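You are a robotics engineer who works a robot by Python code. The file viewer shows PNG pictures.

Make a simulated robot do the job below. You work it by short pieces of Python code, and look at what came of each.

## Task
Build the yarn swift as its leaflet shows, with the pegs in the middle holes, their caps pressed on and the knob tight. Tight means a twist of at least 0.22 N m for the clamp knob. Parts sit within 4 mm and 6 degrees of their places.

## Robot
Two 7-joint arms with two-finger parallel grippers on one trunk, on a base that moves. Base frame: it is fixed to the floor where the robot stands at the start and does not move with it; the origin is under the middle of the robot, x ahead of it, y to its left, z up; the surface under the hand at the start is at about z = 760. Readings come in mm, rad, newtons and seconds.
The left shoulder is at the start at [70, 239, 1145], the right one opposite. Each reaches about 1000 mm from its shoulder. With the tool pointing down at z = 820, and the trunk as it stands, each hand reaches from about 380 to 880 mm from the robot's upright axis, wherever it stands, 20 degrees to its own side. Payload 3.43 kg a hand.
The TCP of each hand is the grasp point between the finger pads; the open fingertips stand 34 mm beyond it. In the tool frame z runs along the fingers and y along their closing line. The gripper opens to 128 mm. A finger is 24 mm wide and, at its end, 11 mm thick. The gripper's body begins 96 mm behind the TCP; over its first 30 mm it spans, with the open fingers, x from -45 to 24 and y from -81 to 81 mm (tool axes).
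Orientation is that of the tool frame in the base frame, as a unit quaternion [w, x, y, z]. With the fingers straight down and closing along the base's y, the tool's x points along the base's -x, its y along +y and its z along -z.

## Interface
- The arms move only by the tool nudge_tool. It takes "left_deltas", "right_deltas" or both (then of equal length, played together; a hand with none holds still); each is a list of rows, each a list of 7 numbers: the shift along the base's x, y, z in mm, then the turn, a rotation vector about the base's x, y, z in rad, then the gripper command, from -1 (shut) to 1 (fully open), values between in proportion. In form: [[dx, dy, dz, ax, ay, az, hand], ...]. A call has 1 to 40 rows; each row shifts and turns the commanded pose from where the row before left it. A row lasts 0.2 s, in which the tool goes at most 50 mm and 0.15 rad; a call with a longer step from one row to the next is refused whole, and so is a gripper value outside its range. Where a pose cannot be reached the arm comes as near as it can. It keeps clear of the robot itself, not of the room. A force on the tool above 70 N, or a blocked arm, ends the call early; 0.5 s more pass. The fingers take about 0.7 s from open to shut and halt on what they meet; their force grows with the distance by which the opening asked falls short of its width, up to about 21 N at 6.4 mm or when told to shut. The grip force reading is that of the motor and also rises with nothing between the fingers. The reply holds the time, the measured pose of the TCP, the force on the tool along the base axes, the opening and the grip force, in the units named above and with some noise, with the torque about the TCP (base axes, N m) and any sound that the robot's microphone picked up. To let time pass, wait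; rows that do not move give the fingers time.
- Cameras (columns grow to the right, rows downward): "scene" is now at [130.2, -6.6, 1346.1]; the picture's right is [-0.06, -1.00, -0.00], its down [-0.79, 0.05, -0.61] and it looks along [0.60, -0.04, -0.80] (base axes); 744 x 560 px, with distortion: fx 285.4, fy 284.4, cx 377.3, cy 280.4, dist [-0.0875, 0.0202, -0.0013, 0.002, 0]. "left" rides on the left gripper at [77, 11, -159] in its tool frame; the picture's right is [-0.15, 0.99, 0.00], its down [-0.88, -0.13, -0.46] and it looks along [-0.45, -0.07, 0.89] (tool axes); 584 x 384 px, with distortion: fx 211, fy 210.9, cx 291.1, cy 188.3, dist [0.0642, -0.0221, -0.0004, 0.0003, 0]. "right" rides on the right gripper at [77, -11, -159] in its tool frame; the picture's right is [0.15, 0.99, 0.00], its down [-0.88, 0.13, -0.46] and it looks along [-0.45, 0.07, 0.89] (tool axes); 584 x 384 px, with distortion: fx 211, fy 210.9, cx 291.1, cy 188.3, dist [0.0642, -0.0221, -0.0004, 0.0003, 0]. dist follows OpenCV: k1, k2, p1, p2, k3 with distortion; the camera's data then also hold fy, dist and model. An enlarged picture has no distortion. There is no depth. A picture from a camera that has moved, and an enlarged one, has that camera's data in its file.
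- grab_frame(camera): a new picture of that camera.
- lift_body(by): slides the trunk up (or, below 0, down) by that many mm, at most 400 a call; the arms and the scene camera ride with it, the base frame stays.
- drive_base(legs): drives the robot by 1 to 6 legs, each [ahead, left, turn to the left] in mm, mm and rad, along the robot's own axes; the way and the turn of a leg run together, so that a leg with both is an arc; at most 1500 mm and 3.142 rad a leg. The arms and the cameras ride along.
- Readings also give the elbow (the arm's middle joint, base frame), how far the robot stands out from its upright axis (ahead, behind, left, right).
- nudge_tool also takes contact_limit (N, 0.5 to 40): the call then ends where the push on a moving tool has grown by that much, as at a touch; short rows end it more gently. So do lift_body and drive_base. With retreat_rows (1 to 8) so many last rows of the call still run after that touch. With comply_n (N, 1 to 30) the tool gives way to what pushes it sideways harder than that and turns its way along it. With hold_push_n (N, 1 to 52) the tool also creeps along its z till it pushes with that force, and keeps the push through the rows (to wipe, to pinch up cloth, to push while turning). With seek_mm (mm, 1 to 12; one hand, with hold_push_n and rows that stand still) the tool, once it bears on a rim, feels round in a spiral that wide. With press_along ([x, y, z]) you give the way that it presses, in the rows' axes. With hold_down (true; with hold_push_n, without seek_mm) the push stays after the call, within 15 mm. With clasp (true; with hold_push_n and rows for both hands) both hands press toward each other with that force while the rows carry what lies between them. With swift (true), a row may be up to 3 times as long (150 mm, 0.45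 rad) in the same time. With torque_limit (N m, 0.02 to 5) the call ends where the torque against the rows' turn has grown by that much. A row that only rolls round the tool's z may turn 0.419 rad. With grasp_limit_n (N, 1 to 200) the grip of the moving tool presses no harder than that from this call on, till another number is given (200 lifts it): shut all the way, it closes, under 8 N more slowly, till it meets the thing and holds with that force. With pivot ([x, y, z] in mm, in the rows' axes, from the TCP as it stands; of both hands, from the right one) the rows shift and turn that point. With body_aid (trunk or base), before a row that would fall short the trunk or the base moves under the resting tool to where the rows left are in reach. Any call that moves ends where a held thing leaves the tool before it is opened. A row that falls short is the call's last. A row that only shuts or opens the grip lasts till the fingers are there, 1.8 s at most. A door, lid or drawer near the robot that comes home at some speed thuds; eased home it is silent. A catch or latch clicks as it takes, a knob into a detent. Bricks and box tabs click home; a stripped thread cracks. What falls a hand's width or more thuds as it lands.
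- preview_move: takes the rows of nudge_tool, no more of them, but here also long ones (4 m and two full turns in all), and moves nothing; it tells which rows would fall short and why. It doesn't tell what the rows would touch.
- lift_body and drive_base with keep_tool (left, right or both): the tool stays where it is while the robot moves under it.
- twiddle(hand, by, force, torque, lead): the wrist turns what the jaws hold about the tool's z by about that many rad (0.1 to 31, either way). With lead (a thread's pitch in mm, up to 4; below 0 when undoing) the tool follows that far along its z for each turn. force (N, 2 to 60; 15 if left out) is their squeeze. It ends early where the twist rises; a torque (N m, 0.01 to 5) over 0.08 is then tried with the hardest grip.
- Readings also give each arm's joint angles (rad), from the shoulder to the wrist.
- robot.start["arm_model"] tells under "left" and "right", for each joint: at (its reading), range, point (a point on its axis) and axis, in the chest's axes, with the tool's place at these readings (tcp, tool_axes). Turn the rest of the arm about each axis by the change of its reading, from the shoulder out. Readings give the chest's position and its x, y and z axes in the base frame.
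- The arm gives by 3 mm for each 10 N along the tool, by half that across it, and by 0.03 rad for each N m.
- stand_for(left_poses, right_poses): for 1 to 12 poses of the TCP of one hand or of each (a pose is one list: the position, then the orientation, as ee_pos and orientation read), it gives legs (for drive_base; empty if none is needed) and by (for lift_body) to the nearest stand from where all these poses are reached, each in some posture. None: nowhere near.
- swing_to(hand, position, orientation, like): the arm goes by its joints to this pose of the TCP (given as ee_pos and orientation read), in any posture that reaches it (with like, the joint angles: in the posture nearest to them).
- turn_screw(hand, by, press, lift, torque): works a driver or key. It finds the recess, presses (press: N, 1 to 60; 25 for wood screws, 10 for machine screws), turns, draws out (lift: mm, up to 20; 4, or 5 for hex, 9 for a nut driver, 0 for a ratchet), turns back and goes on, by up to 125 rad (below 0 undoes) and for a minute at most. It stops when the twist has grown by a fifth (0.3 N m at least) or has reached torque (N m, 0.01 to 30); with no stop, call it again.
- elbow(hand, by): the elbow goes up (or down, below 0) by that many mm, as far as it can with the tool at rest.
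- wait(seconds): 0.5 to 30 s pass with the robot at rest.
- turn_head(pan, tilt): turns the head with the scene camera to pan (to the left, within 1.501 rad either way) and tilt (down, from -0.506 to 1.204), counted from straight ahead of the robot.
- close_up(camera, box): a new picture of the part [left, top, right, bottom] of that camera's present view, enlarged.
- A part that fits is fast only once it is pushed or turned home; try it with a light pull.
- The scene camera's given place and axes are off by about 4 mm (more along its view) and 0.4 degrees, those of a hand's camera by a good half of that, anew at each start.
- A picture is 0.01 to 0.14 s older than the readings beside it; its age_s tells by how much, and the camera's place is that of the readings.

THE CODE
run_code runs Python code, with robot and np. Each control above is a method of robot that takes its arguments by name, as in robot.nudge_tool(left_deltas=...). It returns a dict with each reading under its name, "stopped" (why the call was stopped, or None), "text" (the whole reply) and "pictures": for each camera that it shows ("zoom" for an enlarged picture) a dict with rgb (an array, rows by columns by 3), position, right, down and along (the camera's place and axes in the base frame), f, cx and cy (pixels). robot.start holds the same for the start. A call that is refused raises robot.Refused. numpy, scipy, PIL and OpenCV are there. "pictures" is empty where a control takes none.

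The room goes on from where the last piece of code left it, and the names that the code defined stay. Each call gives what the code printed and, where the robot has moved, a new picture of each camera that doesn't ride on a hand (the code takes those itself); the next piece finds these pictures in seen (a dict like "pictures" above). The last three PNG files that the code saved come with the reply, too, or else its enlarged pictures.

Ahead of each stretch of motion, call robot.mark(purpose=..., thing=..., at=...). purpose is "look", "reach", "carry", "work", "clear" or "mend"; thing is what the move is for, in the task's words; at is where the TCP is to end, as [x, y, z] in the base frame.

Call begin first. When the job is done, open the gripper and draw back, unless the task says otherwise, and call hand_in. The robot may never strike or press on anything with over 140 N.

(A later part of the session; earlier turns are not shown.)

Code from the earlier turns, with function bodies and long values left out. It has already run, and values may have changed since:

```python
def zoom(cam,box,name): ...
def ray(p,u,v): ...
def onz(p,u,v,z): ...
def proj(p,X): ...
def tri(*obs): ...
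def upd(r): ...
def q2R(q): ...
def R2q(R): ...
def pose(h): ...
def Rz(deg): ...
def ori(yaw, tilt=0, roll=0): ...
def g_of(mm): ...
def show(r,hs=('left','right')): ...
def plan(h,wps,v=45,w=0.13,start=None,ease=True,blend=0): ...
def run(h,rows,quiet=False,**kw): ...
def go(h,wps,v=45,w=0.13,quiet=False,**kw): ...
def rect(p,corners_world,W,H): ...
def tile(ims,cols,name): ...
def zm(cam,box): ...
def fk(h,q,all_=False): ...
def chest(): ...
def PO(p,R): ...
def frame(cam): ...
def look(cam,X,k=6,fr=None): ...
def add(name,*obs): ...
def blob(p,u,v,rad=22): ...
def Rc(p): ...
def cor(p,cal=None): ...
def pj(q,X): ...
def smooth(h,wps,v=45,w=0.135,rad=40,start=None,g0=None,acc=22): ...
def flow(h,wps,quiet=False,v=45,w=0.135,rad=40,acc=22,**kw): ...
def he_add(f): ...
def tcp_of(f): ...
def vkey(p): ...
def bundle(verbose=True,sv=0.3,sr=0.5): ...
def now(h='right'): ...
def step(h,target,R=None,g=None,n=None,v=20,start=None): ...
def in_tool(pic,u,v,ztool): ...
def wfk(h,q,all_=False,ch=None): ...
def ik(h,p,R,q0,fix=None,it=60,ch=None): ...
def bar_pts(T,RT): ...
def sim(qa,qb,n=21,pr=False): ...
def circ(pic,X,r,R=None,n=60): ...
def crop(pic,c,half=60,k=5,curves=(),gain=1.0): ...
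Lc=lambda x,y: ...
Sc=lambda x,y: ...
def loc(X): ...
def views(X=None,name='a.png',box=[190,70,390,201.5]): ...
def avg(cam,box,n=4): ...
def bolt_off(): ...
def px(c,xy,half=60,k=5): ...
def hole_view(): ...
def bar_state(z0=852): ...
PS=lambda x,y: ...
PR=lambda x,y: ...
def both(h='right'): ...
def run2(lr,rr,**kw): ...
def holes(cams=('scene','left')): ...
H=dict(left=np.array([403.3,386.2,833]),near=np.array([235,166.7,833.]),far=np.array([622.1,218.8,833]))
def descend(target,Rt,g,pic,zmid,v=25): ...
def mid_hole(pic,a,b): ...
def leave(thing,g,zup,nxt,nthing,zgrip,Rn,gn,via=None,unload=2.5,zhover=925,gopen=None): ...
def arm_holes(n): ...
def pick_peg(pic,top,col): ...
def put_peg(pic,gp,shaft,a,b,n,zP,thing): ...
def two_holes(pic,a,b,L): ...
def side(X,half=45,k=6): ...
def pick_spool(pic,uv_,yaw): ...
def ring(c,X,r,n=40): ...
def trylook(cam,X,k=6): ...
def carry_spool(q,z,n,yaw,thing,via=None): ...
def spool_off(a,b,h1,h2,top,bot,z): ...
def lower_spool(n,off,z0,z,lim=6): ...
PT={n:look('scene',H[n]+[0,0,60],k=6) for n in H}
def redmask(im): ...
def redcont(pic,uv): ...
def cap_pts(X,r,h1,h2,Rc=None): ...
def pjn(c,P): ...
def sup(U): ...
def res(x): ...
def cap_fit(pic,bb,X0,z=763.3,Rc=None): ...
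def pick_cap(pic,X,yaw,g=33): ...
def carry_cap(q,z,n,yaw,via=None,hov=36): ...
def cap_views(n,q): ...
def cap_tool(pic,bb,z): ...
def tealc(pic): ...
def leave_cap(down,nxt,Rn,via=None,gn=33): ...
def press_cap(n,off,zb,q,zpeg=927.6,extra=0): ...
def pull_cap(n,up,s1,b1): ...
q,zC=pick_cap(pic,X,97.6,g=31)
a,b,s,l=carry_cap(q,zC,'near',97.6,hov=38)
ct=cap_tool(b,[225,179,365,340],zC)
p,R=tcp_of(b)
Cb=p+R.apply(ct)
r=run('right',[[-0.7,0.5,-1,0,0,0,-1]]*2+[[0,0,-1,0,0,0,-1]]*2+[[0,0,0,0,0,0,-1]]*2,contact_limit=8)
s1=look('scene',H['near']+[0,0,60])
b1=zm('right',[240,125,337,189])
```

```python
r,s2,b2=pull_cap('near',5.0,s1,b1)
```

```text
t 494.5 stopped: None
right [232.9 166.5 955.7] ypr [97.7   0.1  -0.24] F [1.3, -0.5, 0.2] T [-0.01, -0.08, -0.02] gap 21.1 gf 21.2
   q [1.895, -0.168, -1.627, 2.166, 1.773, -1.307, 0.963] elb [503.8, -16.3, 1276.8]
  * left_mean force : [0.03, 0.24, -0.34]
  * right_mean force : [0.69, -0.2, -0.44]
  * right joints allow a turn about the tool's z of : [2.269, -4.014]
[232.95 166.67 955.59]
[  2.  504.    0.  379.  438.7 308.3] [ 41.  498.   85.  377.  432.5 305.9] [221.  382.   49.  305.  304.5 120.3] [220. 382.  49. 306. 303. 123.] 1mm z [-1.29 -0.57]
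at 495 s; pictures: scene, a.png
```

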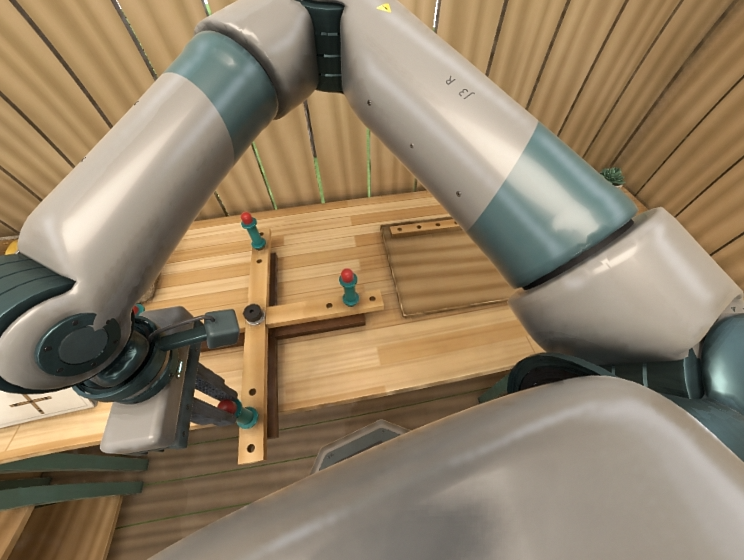

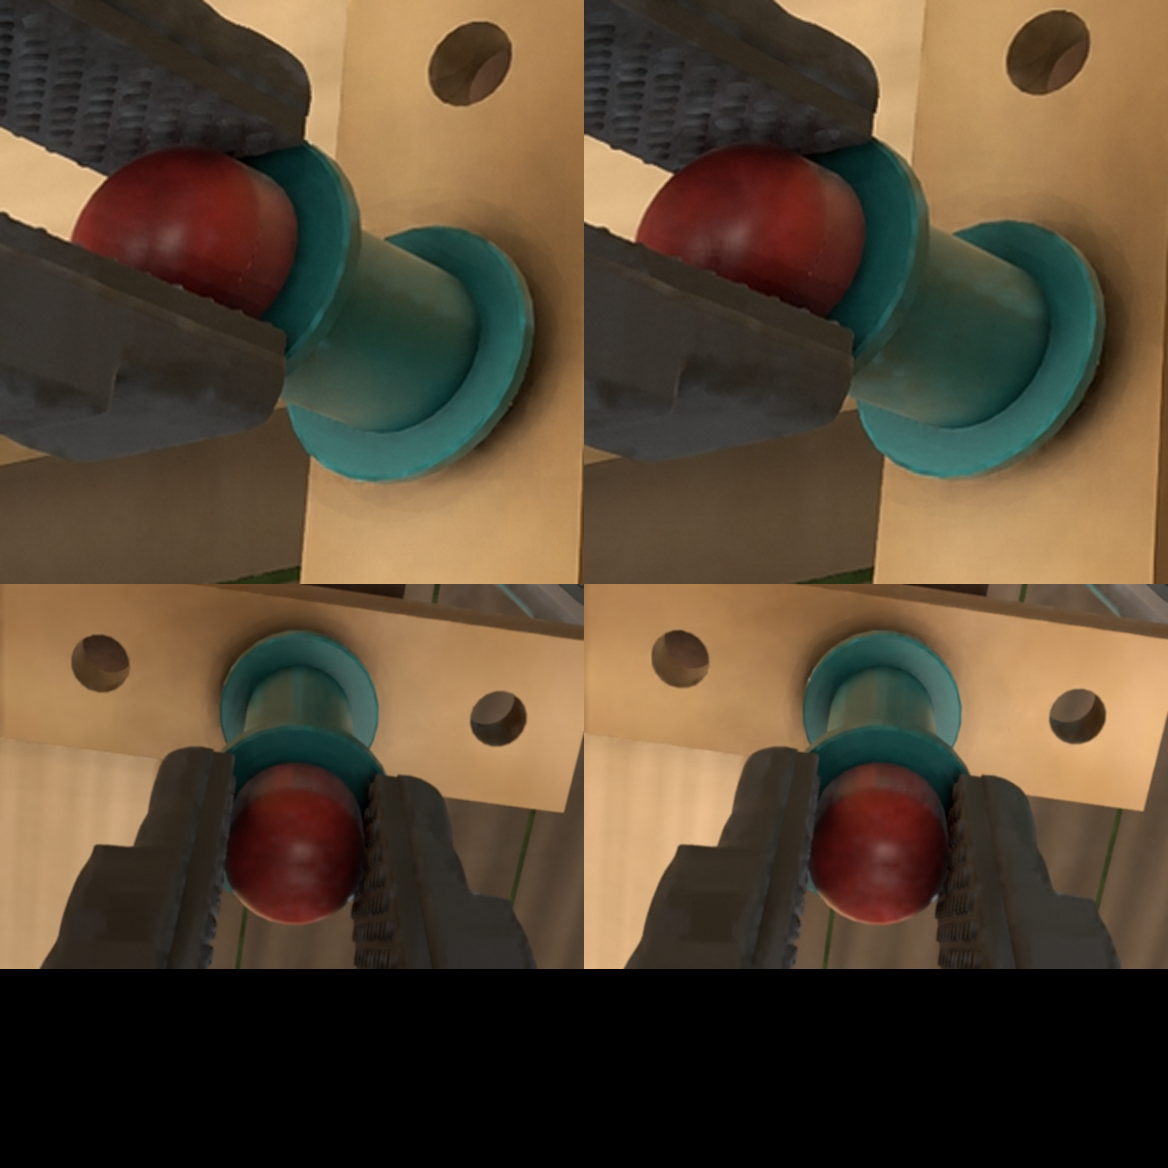

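```python
p,R=pose('right')
r=run('right',[[0.8,0,-1.8,0,0,0,-1],[0,0,0,0,0,0,-1]])
robot.mark(purpose='clear',thing='cap',at=[600,-300,1060])
r=run('right',[[0,0,0,0,0,0,g_of(36)],[0,0,1,0,0,0,g_of(36)]],quiet=True)
p,R=pose('right')
r=flow('right',[([p[0],p[1],1020],R,g_of(40)),([480,-50,1050],ori(70),g_of(70)),([600,-300,1060],ori(45),g_of(70))],rad=25,v=48,acc=18)
FZ={n:look('scene',H[n]+[0,0,55]) for n in H};k_=look('scene',[428.6,192.4,830]);al=look('scene',[428.6,192.4,830],k=2)
tile([crop(FZ[n],pj(cor(FZ[n]),H[n]+[0,0,50]),half=190,k=1.5) for n in H],2,'a.png')
tile([al['rgb'],k_['rgb']],2,'b.png')
```

```text
t 495.1 stopped: None
right [234.2 166.8 955.2] ypr [97.54  0.    0.  ] F [-0.8, -0.2, 1.2] T [0.01, 0.03, 0.01] gap 21.1 gf 20.8
   q [1.89, -0.162, -1.63, 2.164, 1.772, -1.306, 0.958] elb [507.8, -15.0, 1274.1]
  * right joints allow a turn about the tool's z of : [2.269, -4.014]
t 500.0 stopped: None
right [ 600.  -299.8 1059.1] ypr [45.03  0.21  0.09] F [0.0, 0.7, -0.7] T [-0.01, 0.02, -0.01] gap 69.5 gf 0.0
   q [2.011, 1.309, -1.637, 2.073, 1.847, -1.827, 0.379] elb [438.0, -588.2, 1202.0]
  * right joints allow a turn about the tool's z of : [2.618, -3.316]
at 500 s; pictures: scene, a.png, b.png
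```

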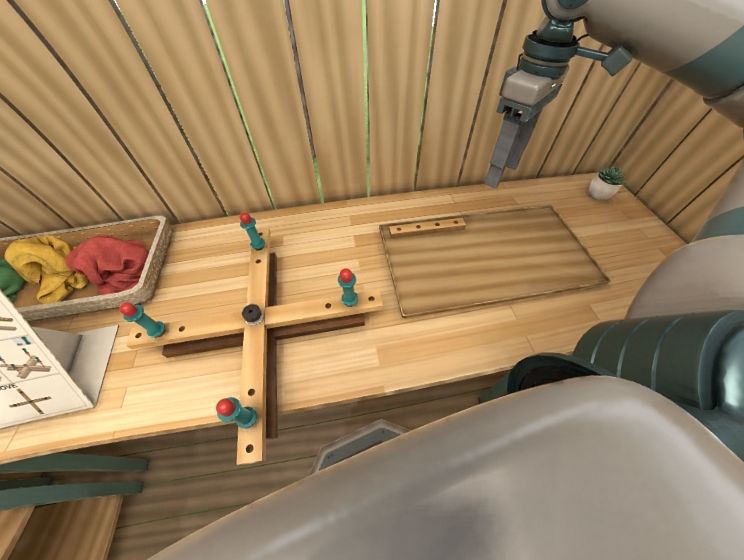

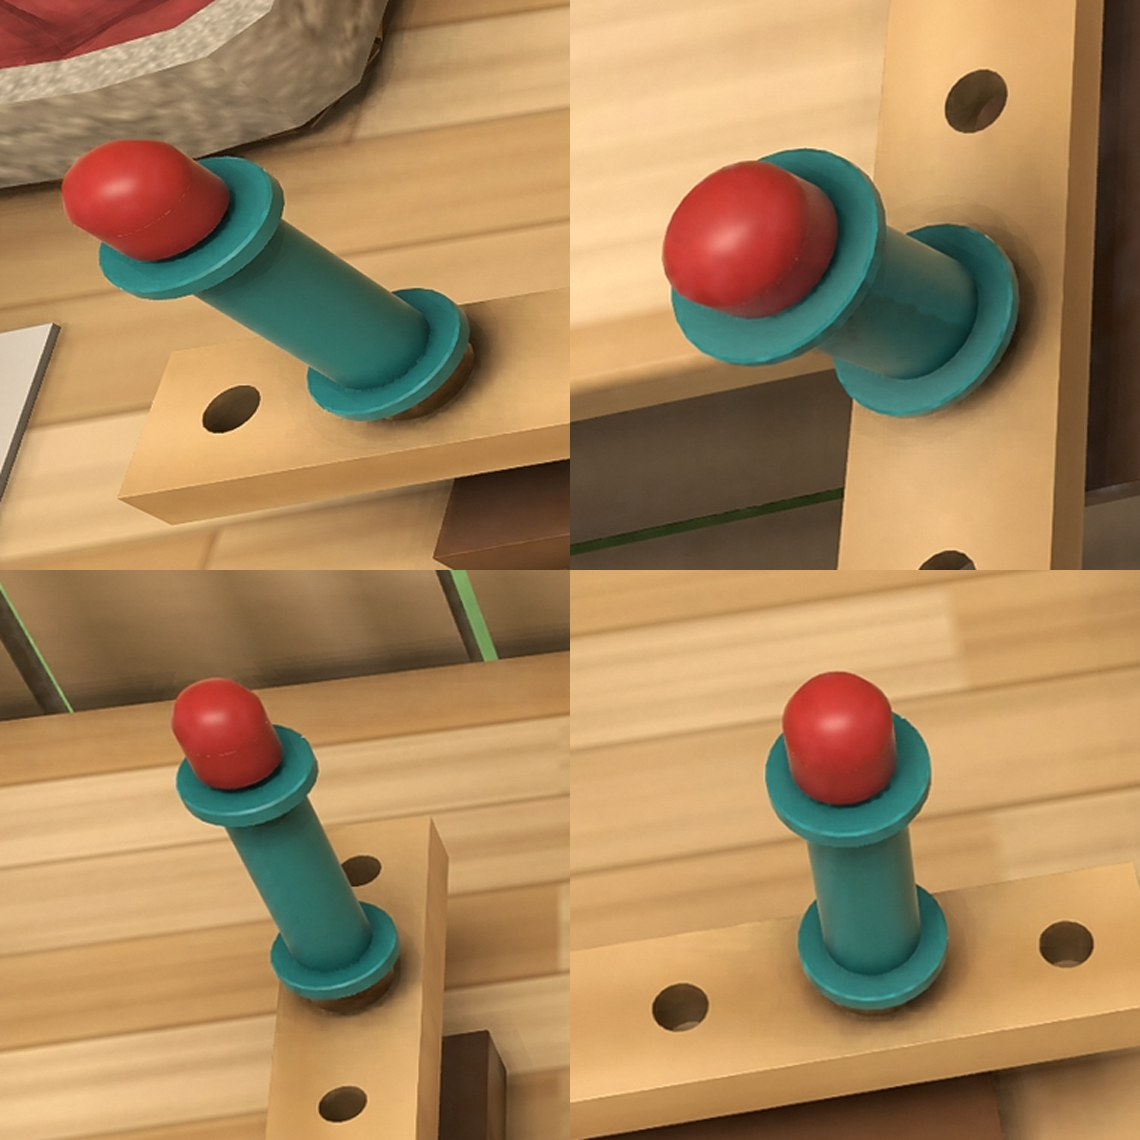

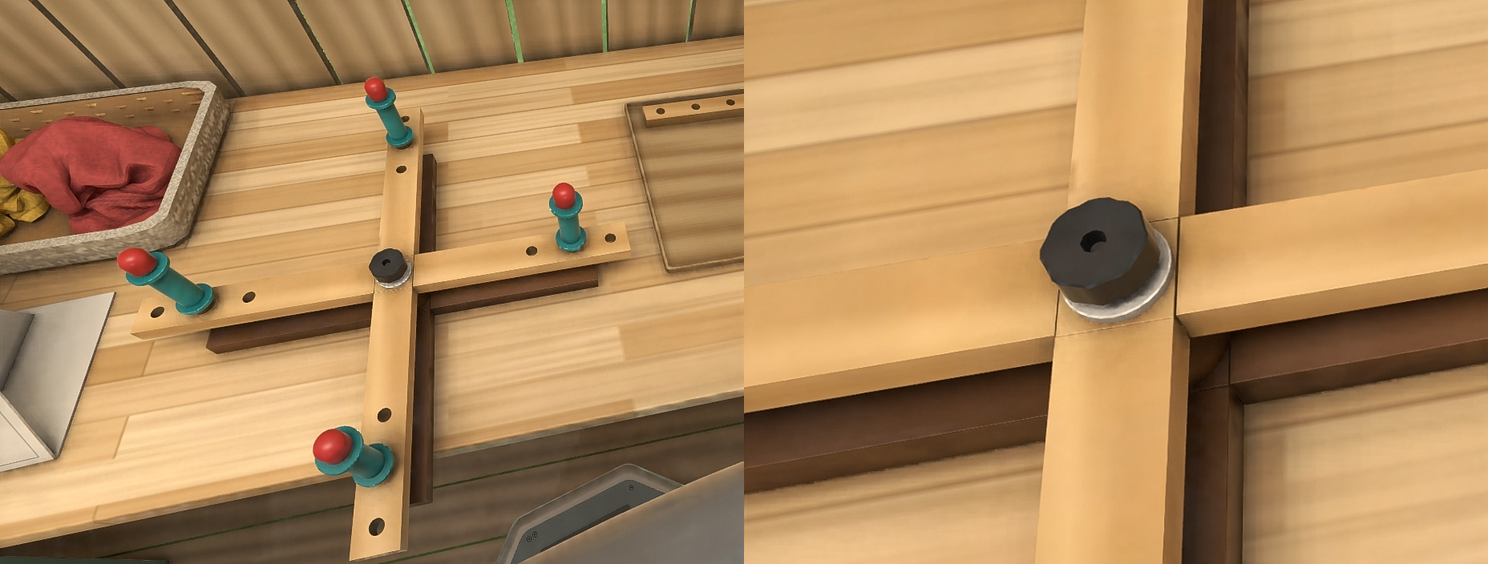

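```python
ims=[]
for n in H:
    X=np.array([*H[n][:2],846.])
    ims+= [crop(PT[n],pj(cor(PT[n]),X),half=75,k=2.5),crop(FZ[n],pj(cor(FZ[n]),X),half=75,k=2.5)]
tile(ims,4,'a.png')
lf=zm('scene',[0,285,190,428]);lw=robot.grab_frame(camera='left')['pictures']['left']
tile([lf['rgb'],lw['rgb']],2,'b.png')
```

```text
at 500 s; pictures: a.png, b.png
```

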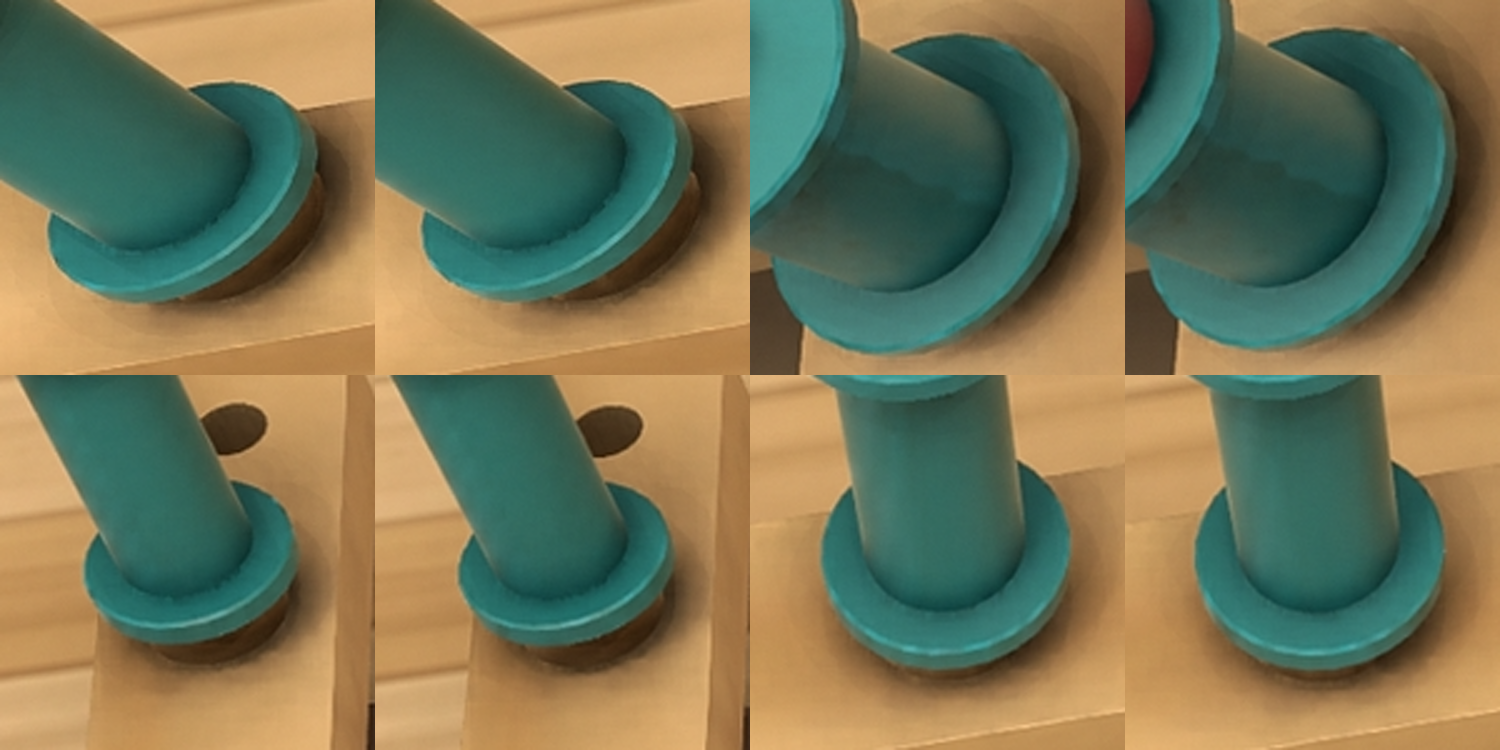

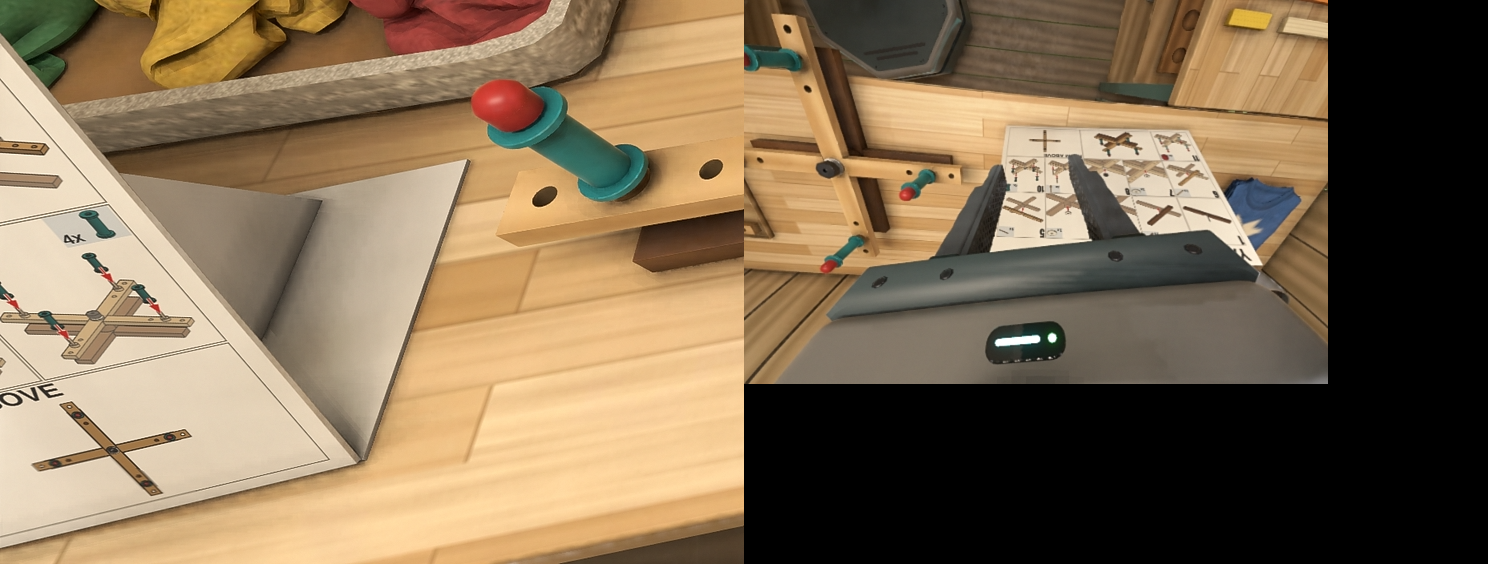

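Request:
hand_in()

```text
Handed in.
```

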